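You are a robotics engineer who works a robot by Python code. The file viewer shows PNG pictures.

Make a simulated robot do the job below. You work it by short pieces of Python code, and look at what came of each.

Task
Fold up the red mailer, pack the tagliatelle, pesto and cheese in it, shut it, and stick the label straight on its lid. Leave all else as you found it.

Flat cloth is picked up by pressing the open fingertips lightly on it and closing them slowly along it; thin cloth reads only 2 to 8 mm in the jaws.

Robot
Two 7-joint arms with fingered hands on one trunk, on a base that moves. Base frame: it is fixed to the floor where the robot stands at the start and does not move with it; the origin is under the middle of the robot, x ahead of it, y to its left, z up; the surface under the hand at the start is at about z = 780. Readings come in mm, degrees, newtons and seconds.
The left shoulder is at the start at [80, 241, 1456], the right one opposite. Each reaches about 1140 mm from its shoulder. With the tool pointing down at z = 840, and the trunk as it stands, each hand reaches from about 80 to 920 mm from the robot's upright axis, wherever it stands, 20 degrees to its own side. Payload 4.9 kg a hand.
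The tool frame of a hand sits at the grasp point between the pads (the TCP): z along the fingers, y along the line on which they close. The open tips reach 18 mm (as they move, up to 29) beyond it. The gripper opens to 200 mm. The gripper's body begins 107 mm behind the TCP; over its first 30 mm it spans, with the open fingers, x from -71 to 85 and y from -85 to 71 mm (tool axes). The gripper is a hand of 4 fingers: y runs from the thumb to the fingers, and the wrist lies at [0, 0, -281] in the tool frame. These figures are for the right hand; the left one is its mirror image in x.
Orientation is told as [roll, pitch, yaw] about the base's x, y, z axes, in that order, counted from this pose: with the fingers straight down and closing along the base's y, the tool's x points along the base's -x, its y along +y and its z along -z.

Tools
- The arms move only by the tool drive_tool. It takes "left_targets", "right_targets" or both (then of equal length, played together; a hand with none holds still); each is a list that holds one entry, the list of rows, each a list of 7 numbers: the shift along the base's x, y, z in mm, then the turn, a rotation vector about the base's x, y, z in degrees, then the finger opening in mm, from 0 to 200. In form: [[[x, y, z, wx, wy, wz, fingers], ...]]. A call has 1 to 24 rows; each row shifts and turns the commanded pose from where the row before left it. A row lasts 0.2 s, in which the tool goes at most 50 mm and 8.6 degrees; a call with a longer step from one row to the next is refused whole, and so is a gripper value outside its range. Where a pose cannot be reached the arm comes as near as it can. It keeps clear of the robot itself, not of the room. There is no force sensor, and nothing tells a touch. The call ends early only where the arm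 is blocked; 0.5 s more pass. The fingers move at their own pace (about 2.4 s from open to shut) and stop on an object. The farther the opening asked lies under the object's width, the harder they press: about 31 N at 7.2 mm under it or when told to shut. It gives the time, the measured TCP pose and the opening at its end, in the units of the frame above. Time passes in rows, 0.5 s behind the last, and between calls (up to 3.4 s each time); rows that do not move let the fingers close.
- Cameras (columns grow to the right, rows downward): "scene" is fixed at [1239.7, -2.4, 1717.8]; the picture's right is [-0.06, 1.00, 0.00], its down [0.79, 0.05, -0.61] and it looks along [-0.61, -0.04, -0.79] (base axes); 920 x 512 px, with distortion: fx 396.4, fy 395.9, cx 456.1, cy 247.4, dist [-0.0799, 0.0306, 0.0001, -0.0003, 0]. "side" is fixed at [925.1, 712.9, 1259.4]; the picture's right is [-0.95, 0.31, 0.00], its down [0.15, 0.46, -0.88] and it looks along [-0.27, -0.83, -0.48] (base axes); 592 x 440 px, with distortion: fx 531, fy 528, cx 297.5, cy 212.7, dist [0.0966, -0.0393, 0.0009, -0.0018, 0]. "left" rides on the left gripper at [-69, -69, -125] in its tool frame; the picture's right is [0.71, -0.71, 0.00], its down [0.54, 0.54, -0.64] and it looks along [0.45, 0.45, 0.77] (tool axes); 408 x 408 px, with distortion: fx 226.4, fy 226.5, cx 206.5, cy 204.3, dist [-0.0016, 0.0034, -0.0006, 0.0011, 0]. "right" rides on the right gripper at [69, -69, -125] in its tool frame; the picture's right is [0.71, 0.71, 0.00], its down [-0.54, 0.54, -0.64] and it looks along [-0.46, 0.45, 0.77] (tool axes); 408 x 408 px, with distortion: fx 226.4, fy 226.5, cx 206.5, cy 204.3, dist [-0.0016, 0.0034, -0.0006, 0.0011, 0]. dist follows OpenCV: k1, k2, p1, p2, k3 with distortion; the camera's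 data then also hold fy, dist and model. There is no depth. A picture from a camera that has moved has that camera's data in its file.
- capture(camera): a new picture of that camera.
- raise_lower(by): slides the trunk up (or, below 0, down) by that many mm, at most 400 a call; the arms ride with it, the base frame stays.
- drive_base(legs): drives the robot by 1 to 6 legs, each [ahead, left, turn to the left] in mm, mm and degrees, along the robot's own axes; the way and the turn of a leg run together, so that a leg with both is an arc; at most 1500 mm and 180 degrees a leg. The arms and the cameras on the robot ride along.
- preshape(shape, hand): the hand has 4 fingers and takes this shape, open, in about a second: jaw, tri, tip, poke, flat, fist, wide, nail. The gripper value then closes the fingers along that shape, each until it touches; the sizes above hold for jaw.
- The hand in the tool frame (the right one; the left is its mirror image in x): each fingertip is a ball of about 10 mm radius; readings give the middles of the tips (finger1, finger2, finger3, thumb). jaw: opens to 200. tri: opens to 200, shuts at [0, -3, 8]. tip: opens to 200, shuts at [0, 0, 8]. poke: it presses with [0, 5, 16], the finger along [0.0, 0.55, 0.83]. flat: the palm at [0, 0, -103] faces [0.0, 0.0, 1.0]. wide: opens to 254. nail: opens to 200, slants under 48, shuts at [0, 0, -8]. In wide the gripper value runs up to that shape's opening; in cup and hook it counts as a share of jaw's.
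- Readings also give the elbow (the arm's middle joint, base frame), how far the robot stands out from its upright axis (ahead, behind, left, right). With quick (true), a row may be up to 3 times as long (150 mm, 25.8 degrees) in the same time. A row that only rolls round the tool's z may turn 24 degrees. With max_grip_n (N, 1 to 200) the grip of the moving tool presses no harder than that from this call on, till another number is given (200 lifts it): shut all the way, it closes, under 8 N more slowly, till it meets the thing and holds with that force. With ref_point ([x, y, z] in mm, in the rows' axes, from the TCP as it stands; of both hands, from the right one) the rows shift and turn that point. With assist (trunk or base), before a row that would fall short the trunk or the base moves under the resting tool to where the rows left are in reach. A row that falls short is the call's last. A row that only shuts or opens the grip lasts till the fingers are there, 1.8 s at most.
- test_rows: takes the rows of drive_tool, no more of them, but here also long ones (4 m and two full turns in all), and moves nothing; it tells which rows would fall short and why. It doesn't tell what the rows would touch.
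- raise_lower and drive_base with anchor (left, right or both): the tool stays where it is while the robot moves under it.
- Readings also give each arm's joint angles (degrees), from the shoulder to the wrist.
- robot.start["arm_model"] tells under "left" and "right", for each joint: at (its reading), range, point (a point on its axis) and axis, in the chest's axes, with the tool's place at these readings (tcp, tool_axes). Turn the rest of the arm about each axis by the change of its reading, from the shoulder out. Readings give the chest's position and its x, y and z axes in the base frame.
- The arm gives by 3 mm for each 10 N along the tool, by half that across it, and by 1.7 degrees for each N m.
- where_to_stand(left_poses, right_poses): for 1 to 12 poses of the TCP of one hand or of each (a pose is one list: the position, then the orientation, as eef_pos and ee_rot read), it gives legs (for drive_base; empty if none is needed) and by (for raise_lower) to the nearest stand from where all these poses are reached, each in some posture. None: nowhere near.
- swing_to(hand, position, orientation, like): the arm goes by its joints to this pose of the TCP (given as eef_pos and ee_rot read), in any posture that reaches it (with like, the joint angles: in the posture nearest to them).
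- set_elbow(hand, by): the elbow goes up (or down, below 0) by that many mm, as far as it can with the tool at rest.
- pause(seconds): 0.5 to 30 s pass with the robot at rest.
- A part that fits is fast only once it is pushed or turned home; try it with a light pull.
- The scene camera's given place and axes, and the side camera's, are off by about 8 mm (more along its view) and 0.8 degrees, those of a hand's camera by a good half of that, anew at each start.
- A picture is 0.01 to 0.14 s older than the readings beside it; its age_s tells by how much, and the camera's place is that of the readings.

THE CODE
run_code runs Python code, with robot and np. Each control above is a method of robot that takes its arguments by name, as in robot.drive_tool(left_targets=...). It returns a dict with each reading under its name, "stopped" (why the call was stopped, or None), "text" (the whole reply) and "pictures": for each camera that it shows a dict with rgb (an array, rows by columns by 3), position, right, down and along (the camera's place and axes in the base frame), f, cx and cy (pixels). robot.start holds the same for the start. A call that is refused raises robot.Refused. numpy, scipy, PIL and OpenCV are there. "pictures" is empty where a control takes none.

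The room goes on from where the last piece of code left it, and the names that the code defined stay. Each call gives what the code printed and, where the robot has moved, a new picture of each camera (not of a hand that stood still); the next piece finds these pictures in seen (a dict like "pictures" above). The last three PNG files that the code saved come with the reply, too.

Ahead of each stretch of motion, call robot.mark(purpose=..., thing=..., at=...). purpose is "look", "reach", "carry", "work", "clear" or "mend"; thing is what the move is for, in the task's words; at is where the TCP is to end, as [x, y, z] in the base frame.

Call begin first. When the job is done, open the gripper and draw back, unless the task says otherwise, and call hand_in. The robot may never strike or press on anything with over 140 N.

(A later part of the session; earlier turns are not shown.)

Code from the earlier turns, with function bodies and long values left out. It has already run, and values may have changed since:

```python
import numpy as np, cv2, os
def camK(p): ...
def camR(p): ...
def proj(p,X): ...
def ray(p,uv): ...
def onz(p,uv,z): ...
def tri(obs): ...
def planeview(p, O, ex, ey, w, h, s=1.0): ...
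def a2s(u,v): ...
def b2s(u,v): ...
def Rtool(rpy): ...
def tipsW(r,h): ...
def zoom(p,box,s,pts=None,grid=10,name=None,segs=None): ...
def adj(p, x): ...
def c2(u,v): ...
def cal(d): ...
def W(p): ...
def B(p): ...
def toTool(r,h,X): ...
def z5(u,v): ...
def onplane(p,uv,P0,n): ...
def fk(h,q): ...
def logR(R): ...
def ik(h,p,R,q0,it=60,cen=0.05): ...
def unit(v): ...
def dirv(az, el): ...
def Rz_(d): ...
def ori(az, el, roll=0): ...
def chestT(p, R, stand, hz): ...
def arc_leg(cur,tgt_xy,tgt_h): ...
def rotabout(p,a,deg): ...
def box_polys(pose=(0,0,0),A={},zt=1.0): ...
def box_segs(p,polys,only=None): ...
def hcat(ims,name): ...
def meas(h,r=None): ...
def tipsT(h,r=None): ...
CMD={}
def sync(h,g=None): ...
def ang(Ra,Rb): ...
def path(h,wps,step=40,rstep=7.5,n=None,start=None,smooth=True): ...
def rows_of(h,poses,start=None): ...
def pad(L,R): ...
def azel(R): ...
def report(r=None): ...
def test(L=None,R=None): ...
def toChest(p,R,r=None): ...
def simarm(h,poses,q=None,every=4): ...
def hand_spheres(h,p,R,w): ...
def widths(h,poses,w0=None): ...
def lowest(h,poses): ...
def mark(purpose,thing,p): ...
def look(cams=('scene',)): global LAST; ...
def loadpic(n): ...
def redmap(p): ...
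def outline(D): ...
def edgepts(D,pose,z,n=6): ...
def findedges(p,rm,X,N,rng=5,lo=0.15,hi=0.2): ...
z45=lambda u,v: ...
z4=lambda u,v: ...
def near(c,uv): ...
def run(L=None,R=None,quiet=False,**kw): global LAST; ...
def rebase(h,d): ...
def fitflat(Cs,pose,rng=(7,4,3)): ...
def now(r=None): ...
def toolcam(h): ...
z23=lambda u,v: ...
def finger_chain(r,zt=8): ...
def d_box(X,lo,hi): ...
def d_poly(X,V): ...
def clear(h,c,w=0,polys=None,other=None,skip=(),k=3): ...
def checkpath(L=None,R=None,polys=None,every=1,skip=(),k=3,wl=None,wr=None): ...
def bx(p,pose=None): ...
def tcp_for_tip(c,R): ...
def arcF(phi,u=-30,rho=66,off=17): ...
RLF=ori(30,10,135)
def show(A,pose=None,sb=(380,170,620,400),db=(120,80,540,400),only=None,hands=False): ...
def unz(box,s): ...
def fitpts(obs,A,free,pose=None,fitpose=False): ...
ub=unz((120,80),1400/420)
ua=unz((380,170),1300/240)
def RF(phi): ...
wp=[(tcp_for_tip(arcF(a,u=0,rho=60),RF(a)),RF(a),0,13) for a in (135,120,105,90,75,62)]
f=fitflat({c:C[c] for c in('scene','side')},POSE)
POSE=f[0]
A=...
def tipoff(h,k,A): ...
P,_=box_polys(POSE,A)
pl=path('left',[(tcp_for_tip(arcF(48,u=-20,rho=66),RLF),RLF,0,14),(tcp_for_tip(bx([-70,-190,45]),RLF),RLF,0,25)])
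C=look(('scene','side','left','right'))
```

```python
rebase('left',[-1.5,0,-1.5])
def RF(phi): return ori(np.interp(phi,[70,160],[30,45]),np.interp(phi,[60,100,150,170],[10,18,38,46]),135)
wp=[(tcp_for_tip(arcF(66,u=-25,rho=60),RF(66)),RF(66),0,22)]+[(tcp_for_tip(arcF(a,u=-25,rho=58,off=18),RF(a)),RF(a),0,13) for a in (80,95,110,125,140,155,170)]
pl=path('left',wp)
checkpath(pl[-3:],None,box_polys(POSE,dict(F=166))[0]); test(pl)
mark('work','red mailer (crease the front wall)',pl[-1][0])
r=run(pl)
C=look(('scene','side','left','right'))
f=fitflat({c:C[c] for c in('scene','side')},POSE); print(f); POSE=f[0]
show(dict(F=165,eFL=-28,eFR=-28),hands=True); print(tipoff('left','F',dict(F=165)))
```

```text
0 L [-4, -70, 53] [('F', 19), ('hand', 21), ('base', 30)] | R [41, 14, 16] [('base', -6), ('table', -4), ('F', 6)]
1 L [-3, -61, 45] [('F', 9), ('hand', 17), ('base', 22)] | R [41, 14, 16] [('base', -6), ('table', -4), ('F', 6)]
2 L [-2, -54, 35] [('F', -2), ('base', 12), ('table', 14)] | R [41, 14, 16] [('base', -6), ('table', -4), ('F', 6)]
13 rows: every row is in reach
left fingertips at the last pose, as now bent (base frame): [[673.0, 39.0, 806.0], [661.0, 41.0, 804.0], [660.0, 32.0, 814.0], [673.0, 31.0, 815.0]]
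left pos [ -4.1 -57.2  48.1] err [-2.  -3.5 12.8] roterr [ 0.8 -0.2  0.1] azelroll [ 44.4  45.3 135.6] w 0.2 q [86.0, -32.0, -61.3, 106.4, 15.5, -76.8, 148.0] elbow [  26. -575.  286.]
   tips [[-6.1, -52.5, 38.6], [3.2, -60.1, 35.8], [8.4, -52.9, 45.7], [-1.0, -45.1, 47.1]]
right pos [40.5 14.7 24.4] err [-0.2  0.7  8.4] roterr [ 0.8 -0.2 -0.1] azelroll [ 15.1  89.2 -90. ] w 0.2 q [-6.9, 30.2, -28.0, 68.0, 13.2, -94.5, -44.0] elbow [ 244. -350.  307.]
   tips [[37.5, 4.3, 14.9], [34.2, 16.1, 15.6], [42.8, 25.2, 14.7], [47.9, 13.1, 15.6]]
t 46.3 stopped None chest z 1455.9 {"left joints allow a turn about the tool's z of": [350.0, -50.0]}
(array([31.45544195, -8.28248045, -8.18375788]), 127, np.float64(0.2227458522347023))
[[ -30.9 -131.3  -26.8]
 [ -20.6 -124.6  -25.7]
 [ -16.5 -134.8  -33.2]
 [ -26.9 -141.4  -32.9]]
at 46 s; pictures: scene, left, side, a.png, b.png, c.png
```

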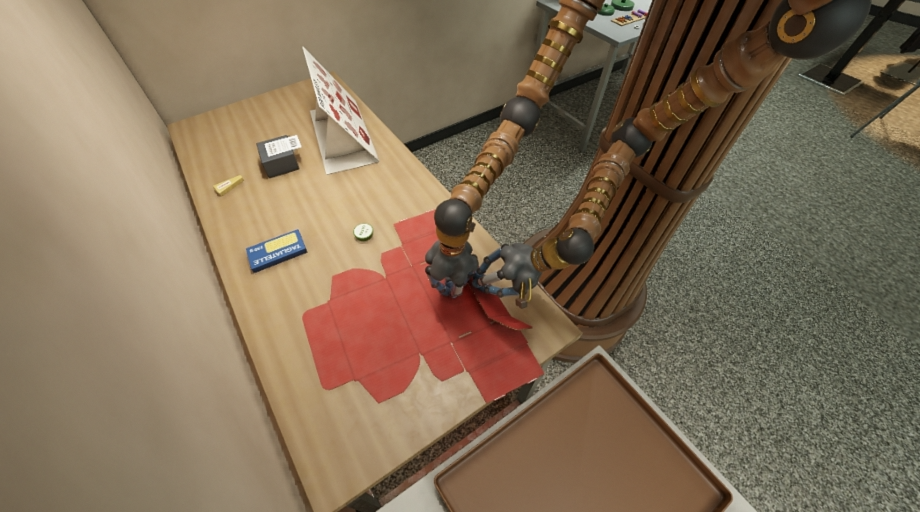

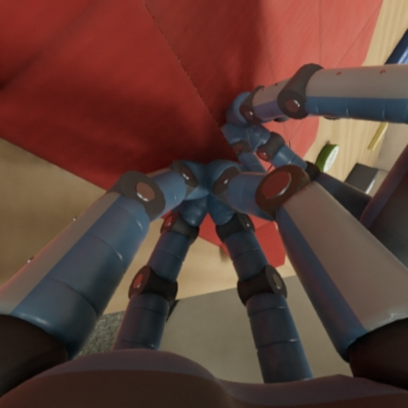

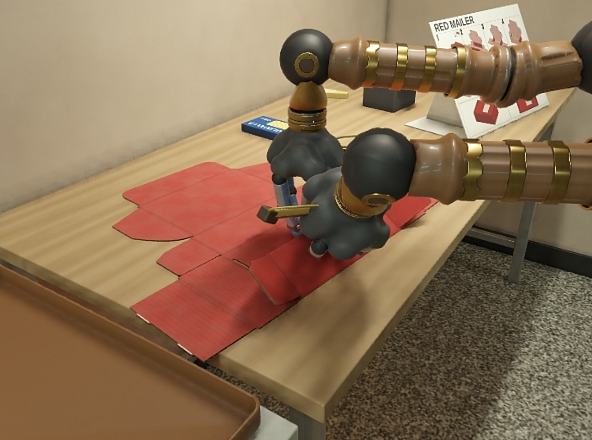

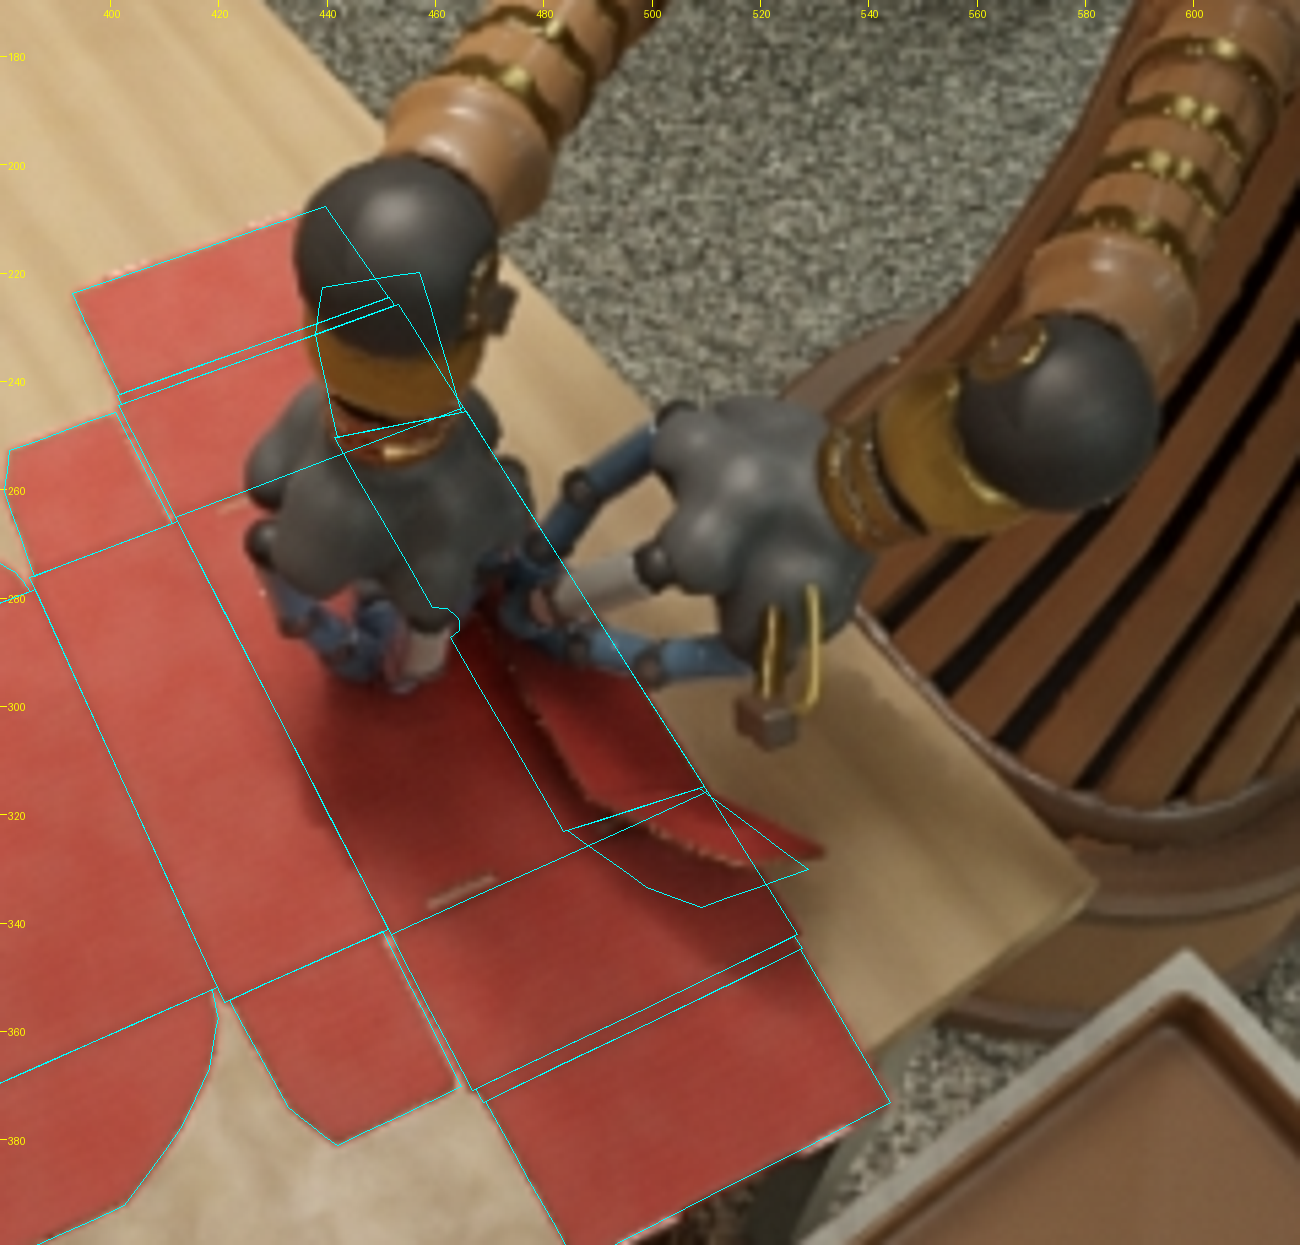

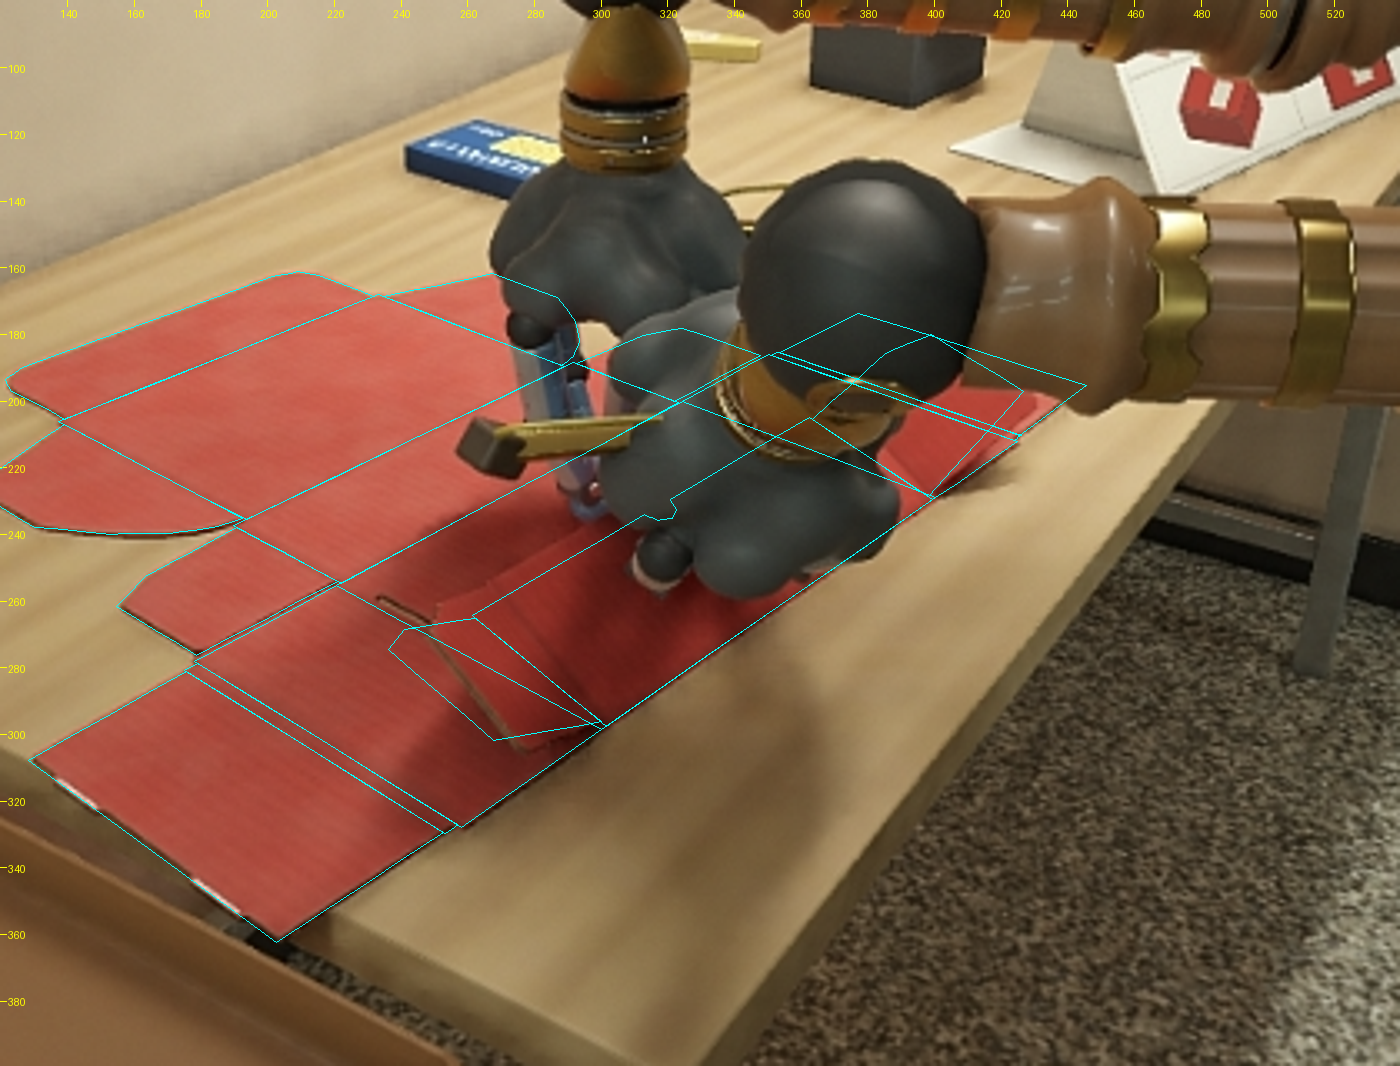

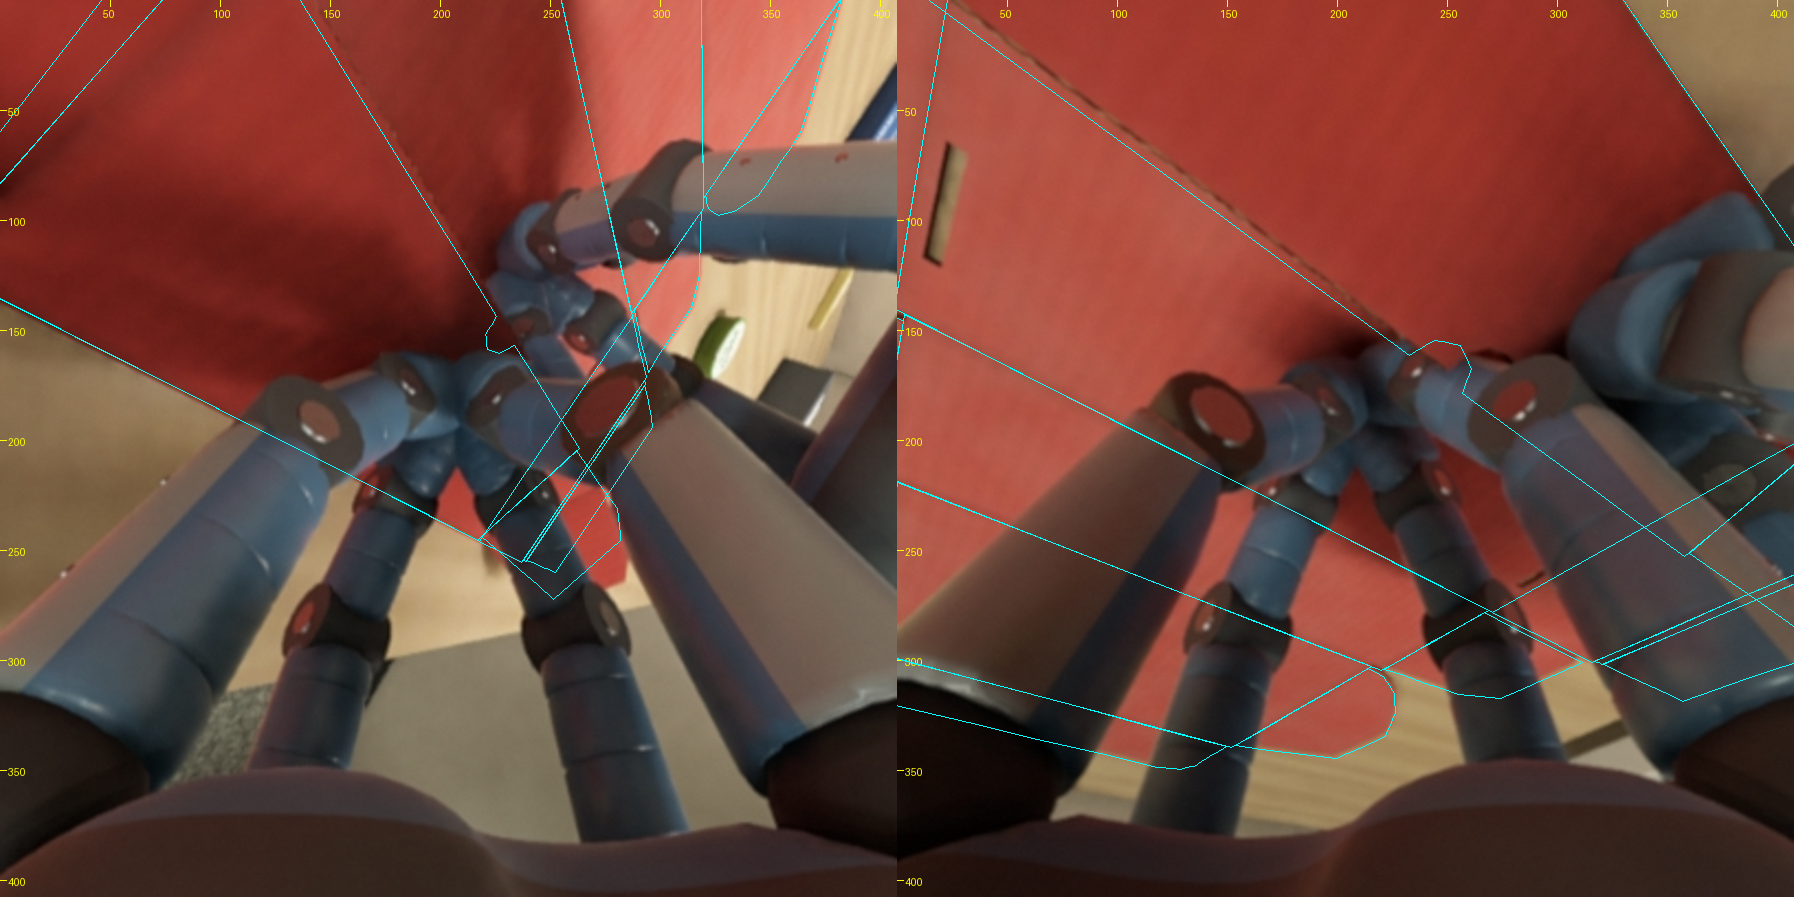

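```python
A,_=fitpts([('scene','eFL',(-212,-89.5),ua(824,852)),('scene','eFL',(-212,-151),ua(738,866)),('scene','F',(-129,-169),ua(588,802)),('side','eFL',(-212,-151),ub(432,625)),('side','eFL',(-212,-89.5),ub(520,750))],dict(F=150,eFL=-28),['F','eFL'])
print(clear('right',(meas('right')[0],meas('right')[1]),0,box_polys(POSE,A)[0]))
wp=[(tcp_for_tip(arcF(a,u=-25,rho=60,off=18),RF(a)),RF(a),0,14) for a in (140,125,110,95,80)]+[(tcp_for_tip(bx([-75,-165,48]),RLF),RLF,0,22)]
pl=path('left',wp)
mark('clear','red mailer (front wall)',pl[-1][0])
r=run(pl)
C=look(('scene','side','left','right'))
f=fitflat({c:C[c] for c in('scene','side')},POSE); print(f); POSE=f[0]
show(dict(F=78))
```

```text
{'F': 148.3, 'eFL': -32.4} [] [ 1.1 -0.2  0.9 -0.1 -0.5 -0.  -1.5  1.2  1.4 -0.4]
[('F', -1), ('base', 3), ('table', 5)]
left pos [ -69.2 -168.1   53.1] err [1.5 0.5 3.5] roterr [ 0.  -0.4  0.1] azelroll [ 30.    9.8 134.7] w 0.2 q [76.0, -40.8, -21.7, 102.9, 69.5, -77.6, 111.5] elbow [  60. -642.  313.]
   tips [[-69.1, -157.7, 45.8], [-58.1, -163.5, 45.0], [-58.8, -163.3, 58.5], [-70.1, -156.8, 58.5]]
right pos [39.4 14.2 23.7] err [-1.2  0.2  7.7] roterr [ 0.6 -0.3 -0.3] azelroll [ 24.8  89.4 -99.5] w 0.2 q [-6.8, 30.0, -28.0, 68.8, 13.2, -95.1, -43.9] elbow [ 246. -351.  308.]
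   tips [[36.4, 3.8, 14.3], [33.2, 15.6, 14.9], [41.8, 24.6, 14.0], [46.9, 12.6, 14.9]]
t 48.8 stopped None chest z 1455.2 {"left joints allow a turn about the tool's z of": [10.0, -70.0]}
(array([31.65296239, -7.71940956, -8.22224139]), 141, np.float64(0.00557365099704051))
at 49 s; pictures: scene, left, side, a.png, b.png
```

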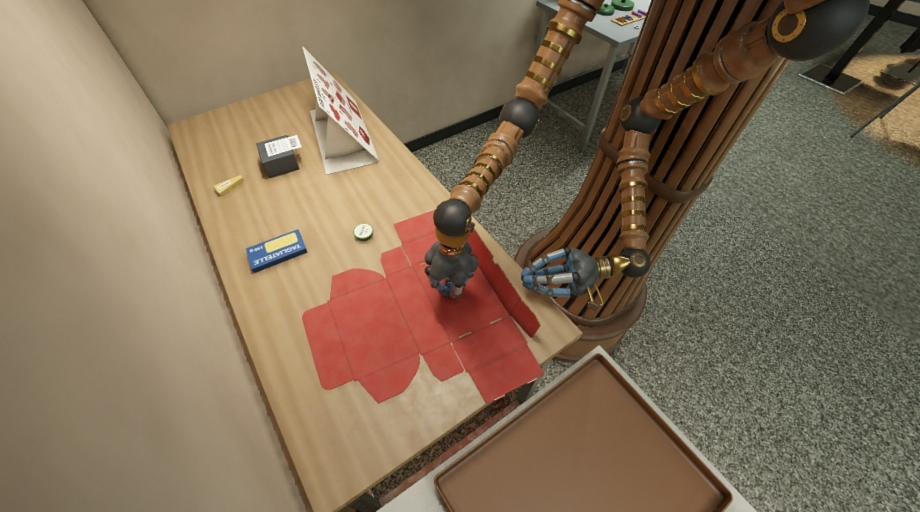

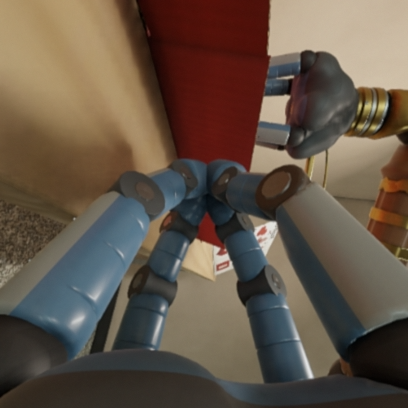

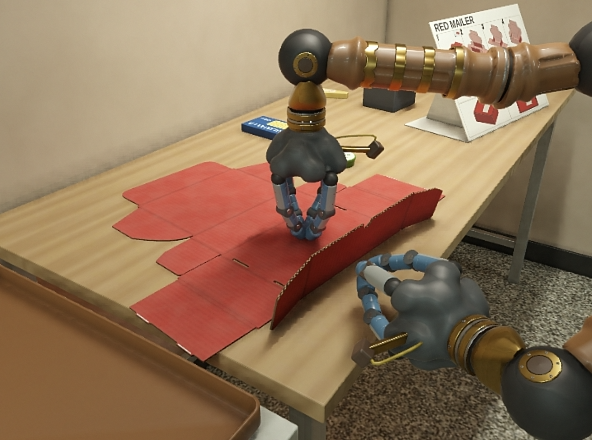

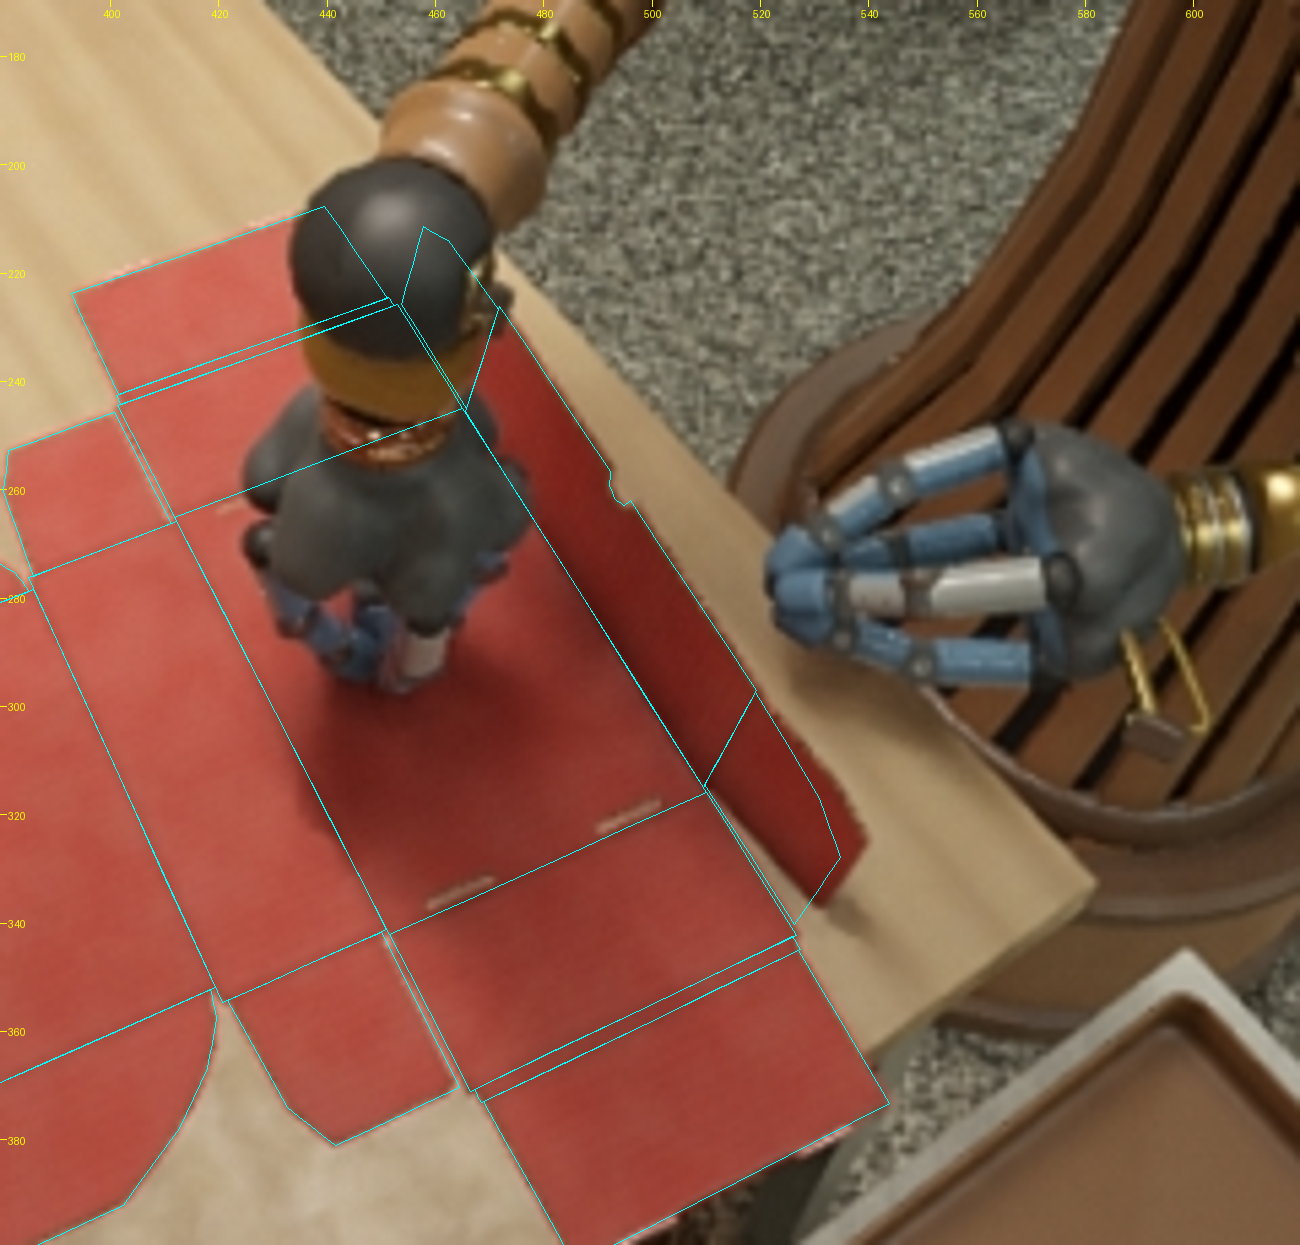

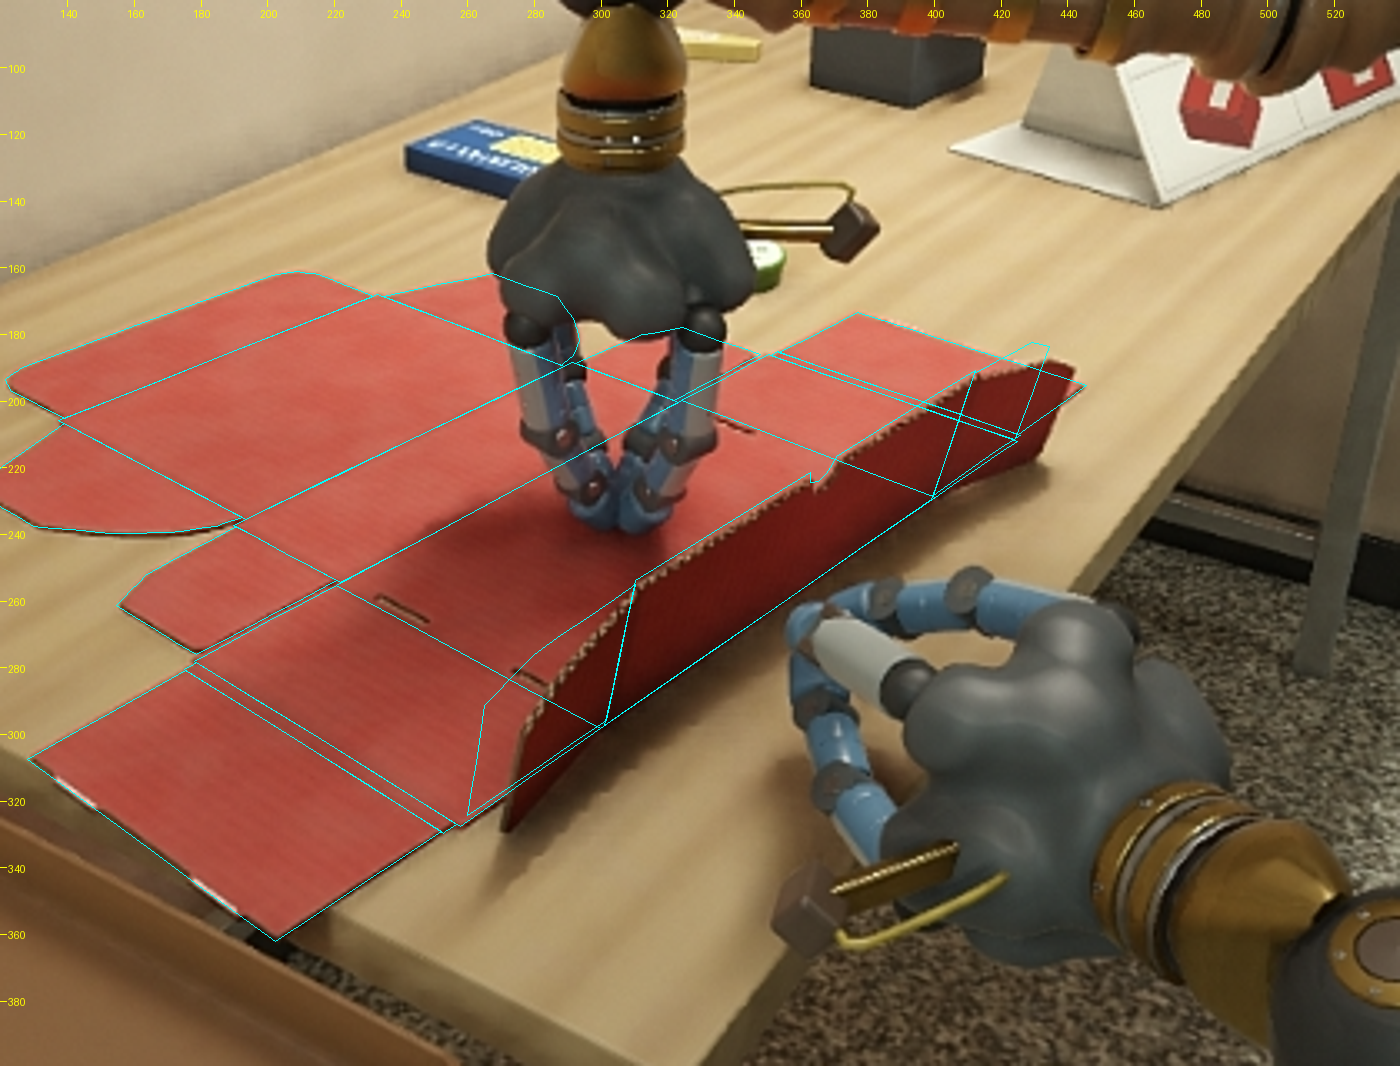

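```python
A,_=fitpts([('scene','eFL',(-212,-89.5),ua(823,908)),('scene','eFL',(-212,-151),ua(867,843)),('scene','F',(-129,-169),ua(757,691)),('side','F',(-129,-169),ub(636,582)),('side','F',(129,-169),ub(974,374)),
('side','eFL',(-212,-89.5),ub(503,828)),('side','eFL',(-212,-151),ub(518,730)),('side','eFR',(212,-151),ub(1072,370)),('side','eFR',(212,-89.5),ub(1036,457))],dict(F=78,eFL=-12,eFR=-12),['F','eFL','eFR'])
P,_=box_polys(POSE,A); print(P['eFL'].round(1))
zoom(C['side'],(240,240,340,345),11,name='a.png',grid=20)
zoom(C['left'],(100,0,300,260),4,segs=box_segs(C['left'],P,['F','eFL','eFR']),name='b.png',grid=20)
p=loadpic('021_right'); zoom(p,(0,130,100,230),9,name='c.png')
```

```text
{'F': 77.9, 'eFL': -11.7, 'eFR': -11.1} [] [-0.3  0.6  0.1  0.   0.  -0.2  0.1 -0.3  0.5 -1.1 -0.9  3.3  0.5 -0.3
  0.6 -2.6  0.9 -1.1]
[[-108.4  -75.     3.9]
 [-191.1  -79.8    0.9]
 [-193.   -92.5   61. ]
 [-168.5  -93.6   73.8]
 [-110.7  -91.2   80.2]]
at 49 s; pictures: a.png, b.png, c.png
```

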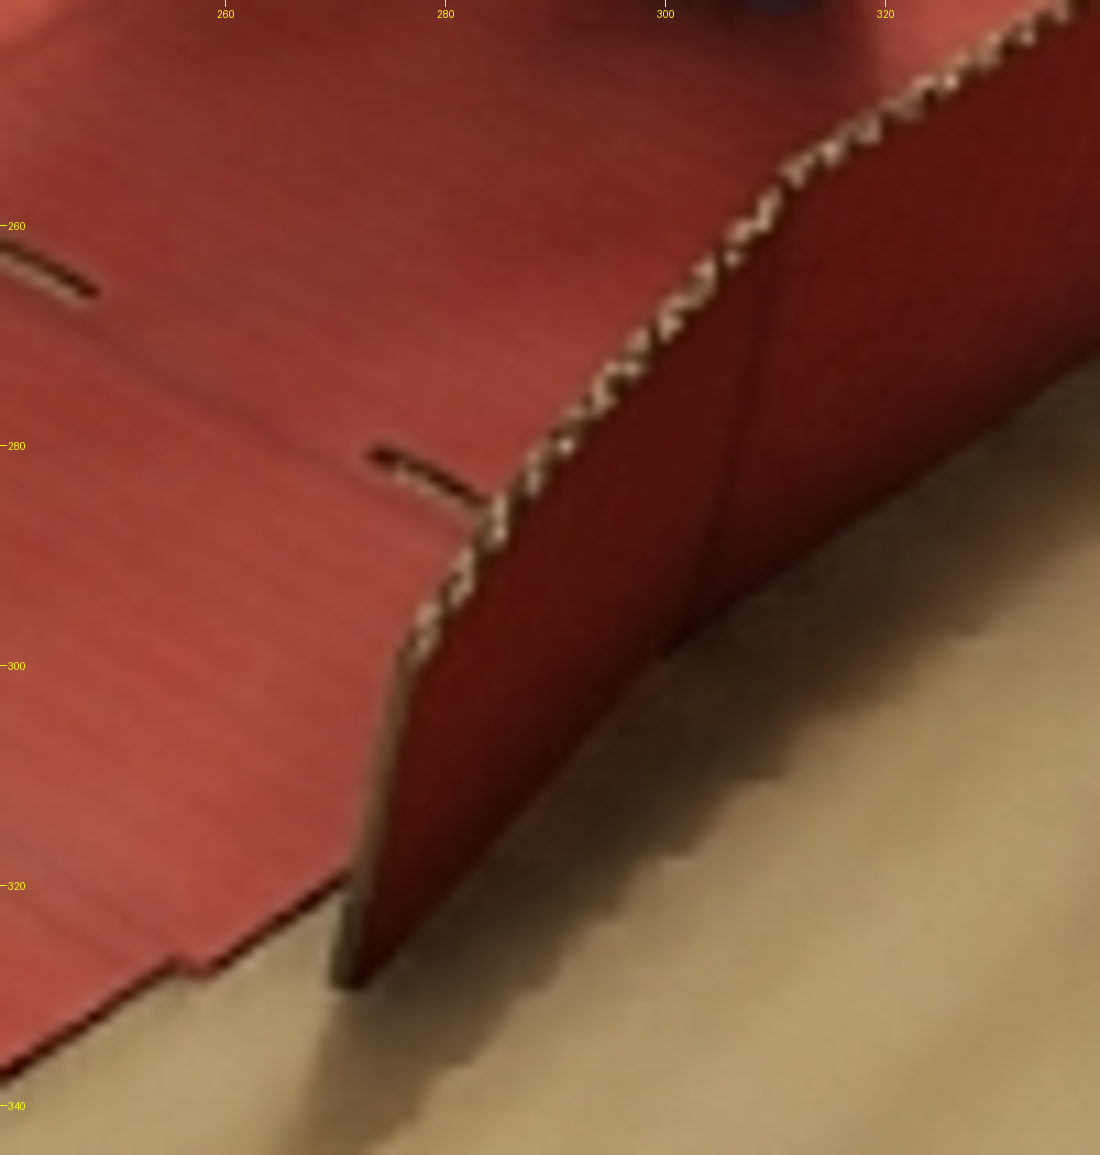

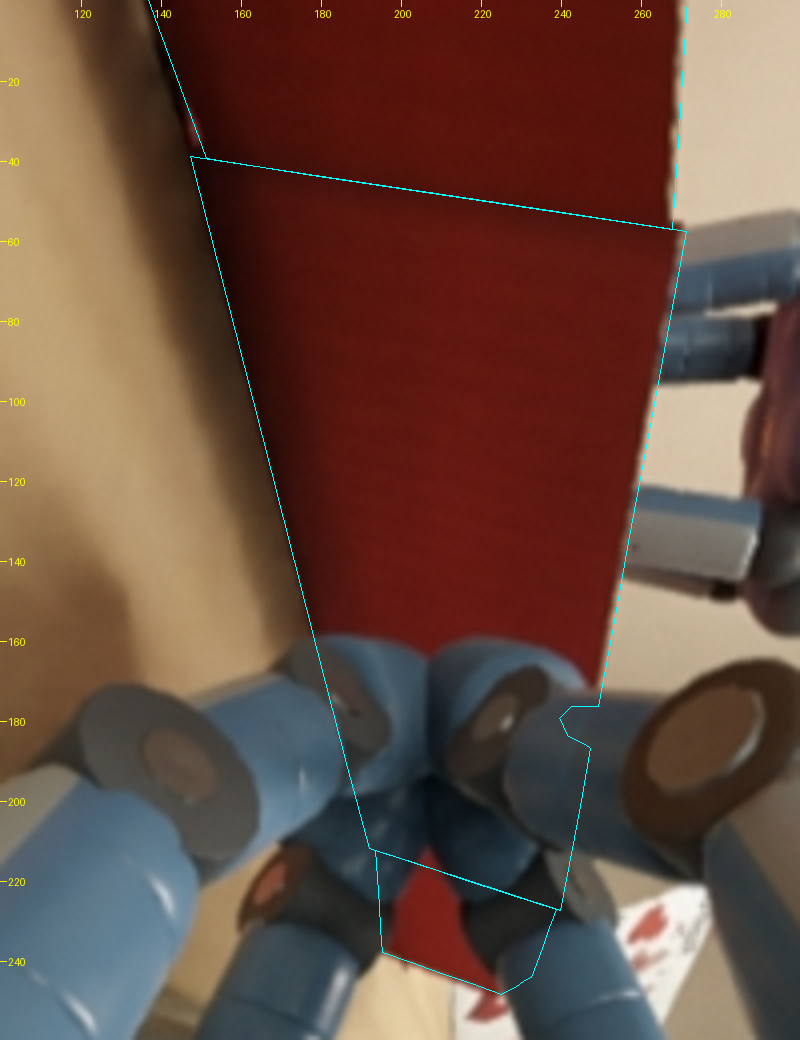

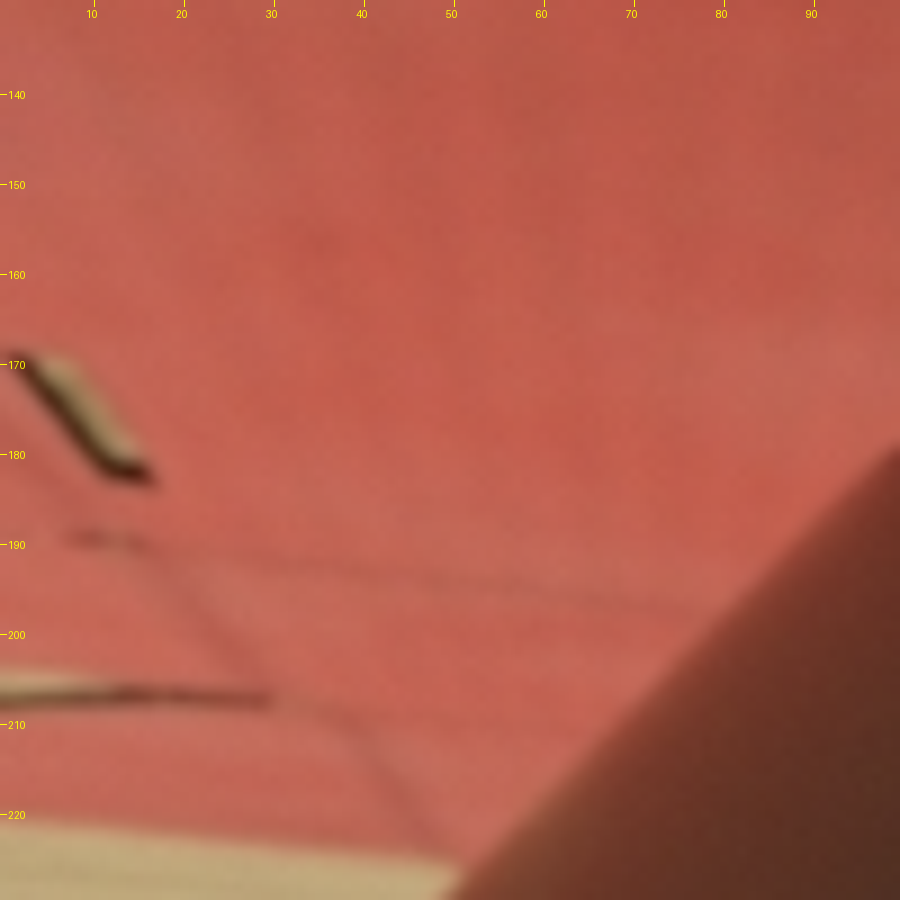

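```python
def area_c(V):
    tot=0;c=0
    for i in range(1,len(V)-1):
        a=np.linalg.norm(np.cross(V[i]-V[0],V[i+1]-V[0]))/2; tot+=a; c=c+a*(V[0]+V[i]+V[i+1])/3
    return tot,c/tot
P,_=box_polys((0,0,0),dict(F=75)); ac=[area_c(V) for V in P.values()]; AT=sum(a for a,c in ac); COM=sum(a*c for a,c in ac)/AT; print(AT/1e6,COM)
def simpull(pose,hook,d,c=185):
    pose=np.array(pose,float); n=50
    for i in range(n):
        R=Rz_(pose[2])[:2,:2]; cm=pose[:2]+R@COM[:2]; rr=R@(np.array(hook)-COM[:2]); J=np.array([-rr[1],rr[0]])
        v=np.linalg.solve(np.eye(2)+np.outer(J,J)/c**2,np.array(d)/n); w=J@v/c**2
        pose[2]+=np.degrees(w); pose[:2]=cm+v-Rz_(pose[2])[:2,:2]@COM[:2]
    return pose.round(1)
for hu in(-10,-30,-50):
    for du in (10,25,40): print(hu,du,simpull(POSE,(hu,-86),(du,-160)))
```

```text
0.24743410000000005 [-0.10923851 91.44918525  6.47695296]
-10 10 [  33.9 -166.    -3. ]
-10 25 [  46.1 -165.6   -1.1]
-10 40 [  58.3 -165.2    0.8]
-30 10 [  30.8 -162.9   -0.8]
-30 25 [  43.1 -162.     1.1]
-30 40 [  55.2 -161.1    2.9]
-50 10 [  28.  -158.5    1.3]
-50 25 [  40.2 -157.     3.1]
-50 40 [  52.3 -155.6    4.9]
at 49 s; pictures: none, as the robot has not moved
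```

```python
sync('left')
RV=ori(4,90,-45); hk=bx([-10,-66,0]); p0=CMD['right'][0]
pr=path('right',[(np.r_[p0[:2],28],None,0,7),(np.r_[(p0[:2]+hk[:2])/2,30],ori(-10,90,-45),0,25),(hk+[0,3,28],RV,0,16),(hk+[3,-14,28],RV,0,10),(hk+[22,-105,28],RV,0,24)])
RLB=ori(90,27,135)
pl=path('left',[([-110,-185,115],ori(45,16,135),0,35),([-175,-110,135],ori(72,24,135),0,35),([-205,-25,100],RLB,0,30)])
n=len(pr); print(n,len(pl))
def pf(i):
    d=pr[min(i,n-1)][0]-hk; s=np.clip(-d[1]/105,0,1); return box_polys(POSE+s*np.array([14,-107,6]),dict(F=75,eFL=-8,eFR=-8))[0]
checkpath(pl,pr,pf,every=2,skip=('base',)); test(pl,pr)
```

```text
13 10
0 L [-87, -180, 86] [('table', 53), ('F', 57), ('cart', 66)] | R [41, 14, 25] [('table', 5), ('B', 39), ('F', 68)]
2 L [-121, -182, 120] [('F', 72), ('eFL', 73), ('cart', 85)] | R [36, 0, 29] [('table', 10), ('B', 53), ('F', 57)]
4 L [-155, -145, 132] [('eFL', 51), ('F', 60), ('cart', 69)] | R [24, -36, 30] [('table', 10), ('F', 24), ('B', 89)]
6 L [-181, -99, 134] [('eFL', 40), ('F', 65), ('cart', 75)] | R [13, -66, 28] [('F', -2), ('table', 9), ('eFL', 76)]
8 L [-199, -51, 115] [('eFL', 49), ('cart', 60), ('iL', 91)] | R [15, -85, 28] [('F', -6), ('table', 8), ('eFL', 75)]
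10 L [-205, -25, 100] [('cart', 45), ('iL', 75), ('table', 77)] | R [23, -121, 28] [('F', -4), ('table', 8), ('eFL', 74)]
12 L [-205, -25, 100] [('cart', 45), ('iL', 75), ('table', 77)] | R [34, -177, 28] [('F', -2), ('table', 8), ('eFL', 73)]
13 rows: every row is in reach
left fingertips at the last pose, as now bent (base frame): [[845.0, 139.0, 868.0], [837.0, 149.0, 867.0], [834.0, 145.0, 879.0], [841.0, 135.0, 879.0]]
right fingertips at the last pose, as now bent (base frame): [[567.0, 129.0, 799.0], [572.0, 117.0, 799.0], [564.0, 108.0, 798.0], [558.0, 119.0, 800.0]]
at 49 s; pictures: scene, side
```

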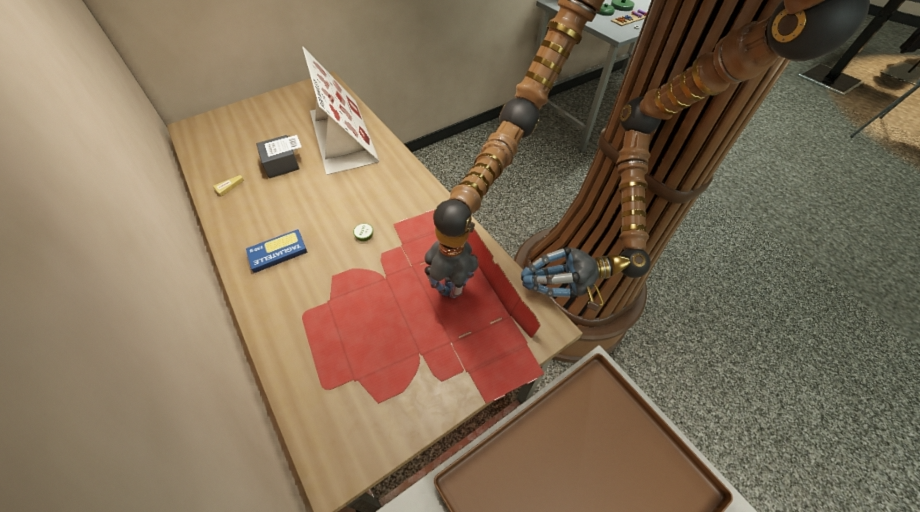

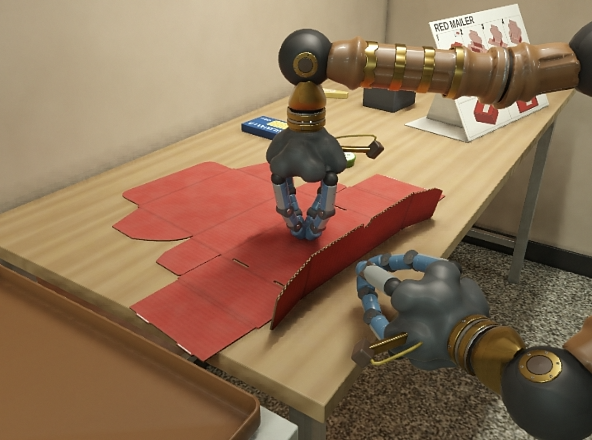

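```python
mark('work','red mailer (pull it over the table edge)',hk+[35,-164,28])
r=run(pl,pr)
C=look(('scene','side'))
def refit(guess,cams_=('scene','side'),spread=((0,0,0),(0,8,0),(0,-8,0),(0,0,3),(0,0,-3),(8,0,0),(-8,0,0))):
    best=None
    for d in spread:
        f=fitflat({c:C[c] for c in cams_},np.array(guess)+d)
        if best is None or f[1]>best[1]: best=f
    print(best); return best[0]
POSE=refit((45,-112,-2))
show(dict(F=72),sb=(360,160,620,400),db=(140,100,560,420))
```

```text
left pos [-205.9  -27.8  100.4] err [-0.9 -2.8  0.4] roterr [-0.   0.2  0. ] azelroll [ 90.   27.2 135. ] w 0.2 q [51.8, 24.8, -39.1, 68.4, 77.1, -101.4, 126.7] elbow [-345. -428.  284.]
   tips [[-199.4, -22.7, 90.7], [-199.2, -35.1, 89.7], [-195.4, -34.5, 102.7], [-195.3, -21.4, 102.8]]
right pos [  31.4 -174.2   29.2] err [-2.9  2.4  1.2] roterr [-0.3  0.   0.1] azelroll [-176.1   89.7  135. ] w 0.2 q [-10.6, 6.3, -24.2, 100.4, 2.7, -106.1, -7.6] elbow [ 258. -520.  236.]
   tips [[21.6, -182.7, 20.4], [26.9, -169.7, 20.4], [39.1, -166.9, 19.4], [36.7, -179.8, 20.4]]
t 52.5 stopped None chest z 1456.8 {"left joints allow a turn about the tool's z of": [300.0, -40.0], "right joints allow a turn about the tool's z of": [180.0, -170.0]}
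(array([  36.24199917, -106.10788431,    0.47155843]), 105, np.float64(0.20661843297376303))
at 53 s; pictures: scene, right, left, side, a.png, b.png
```

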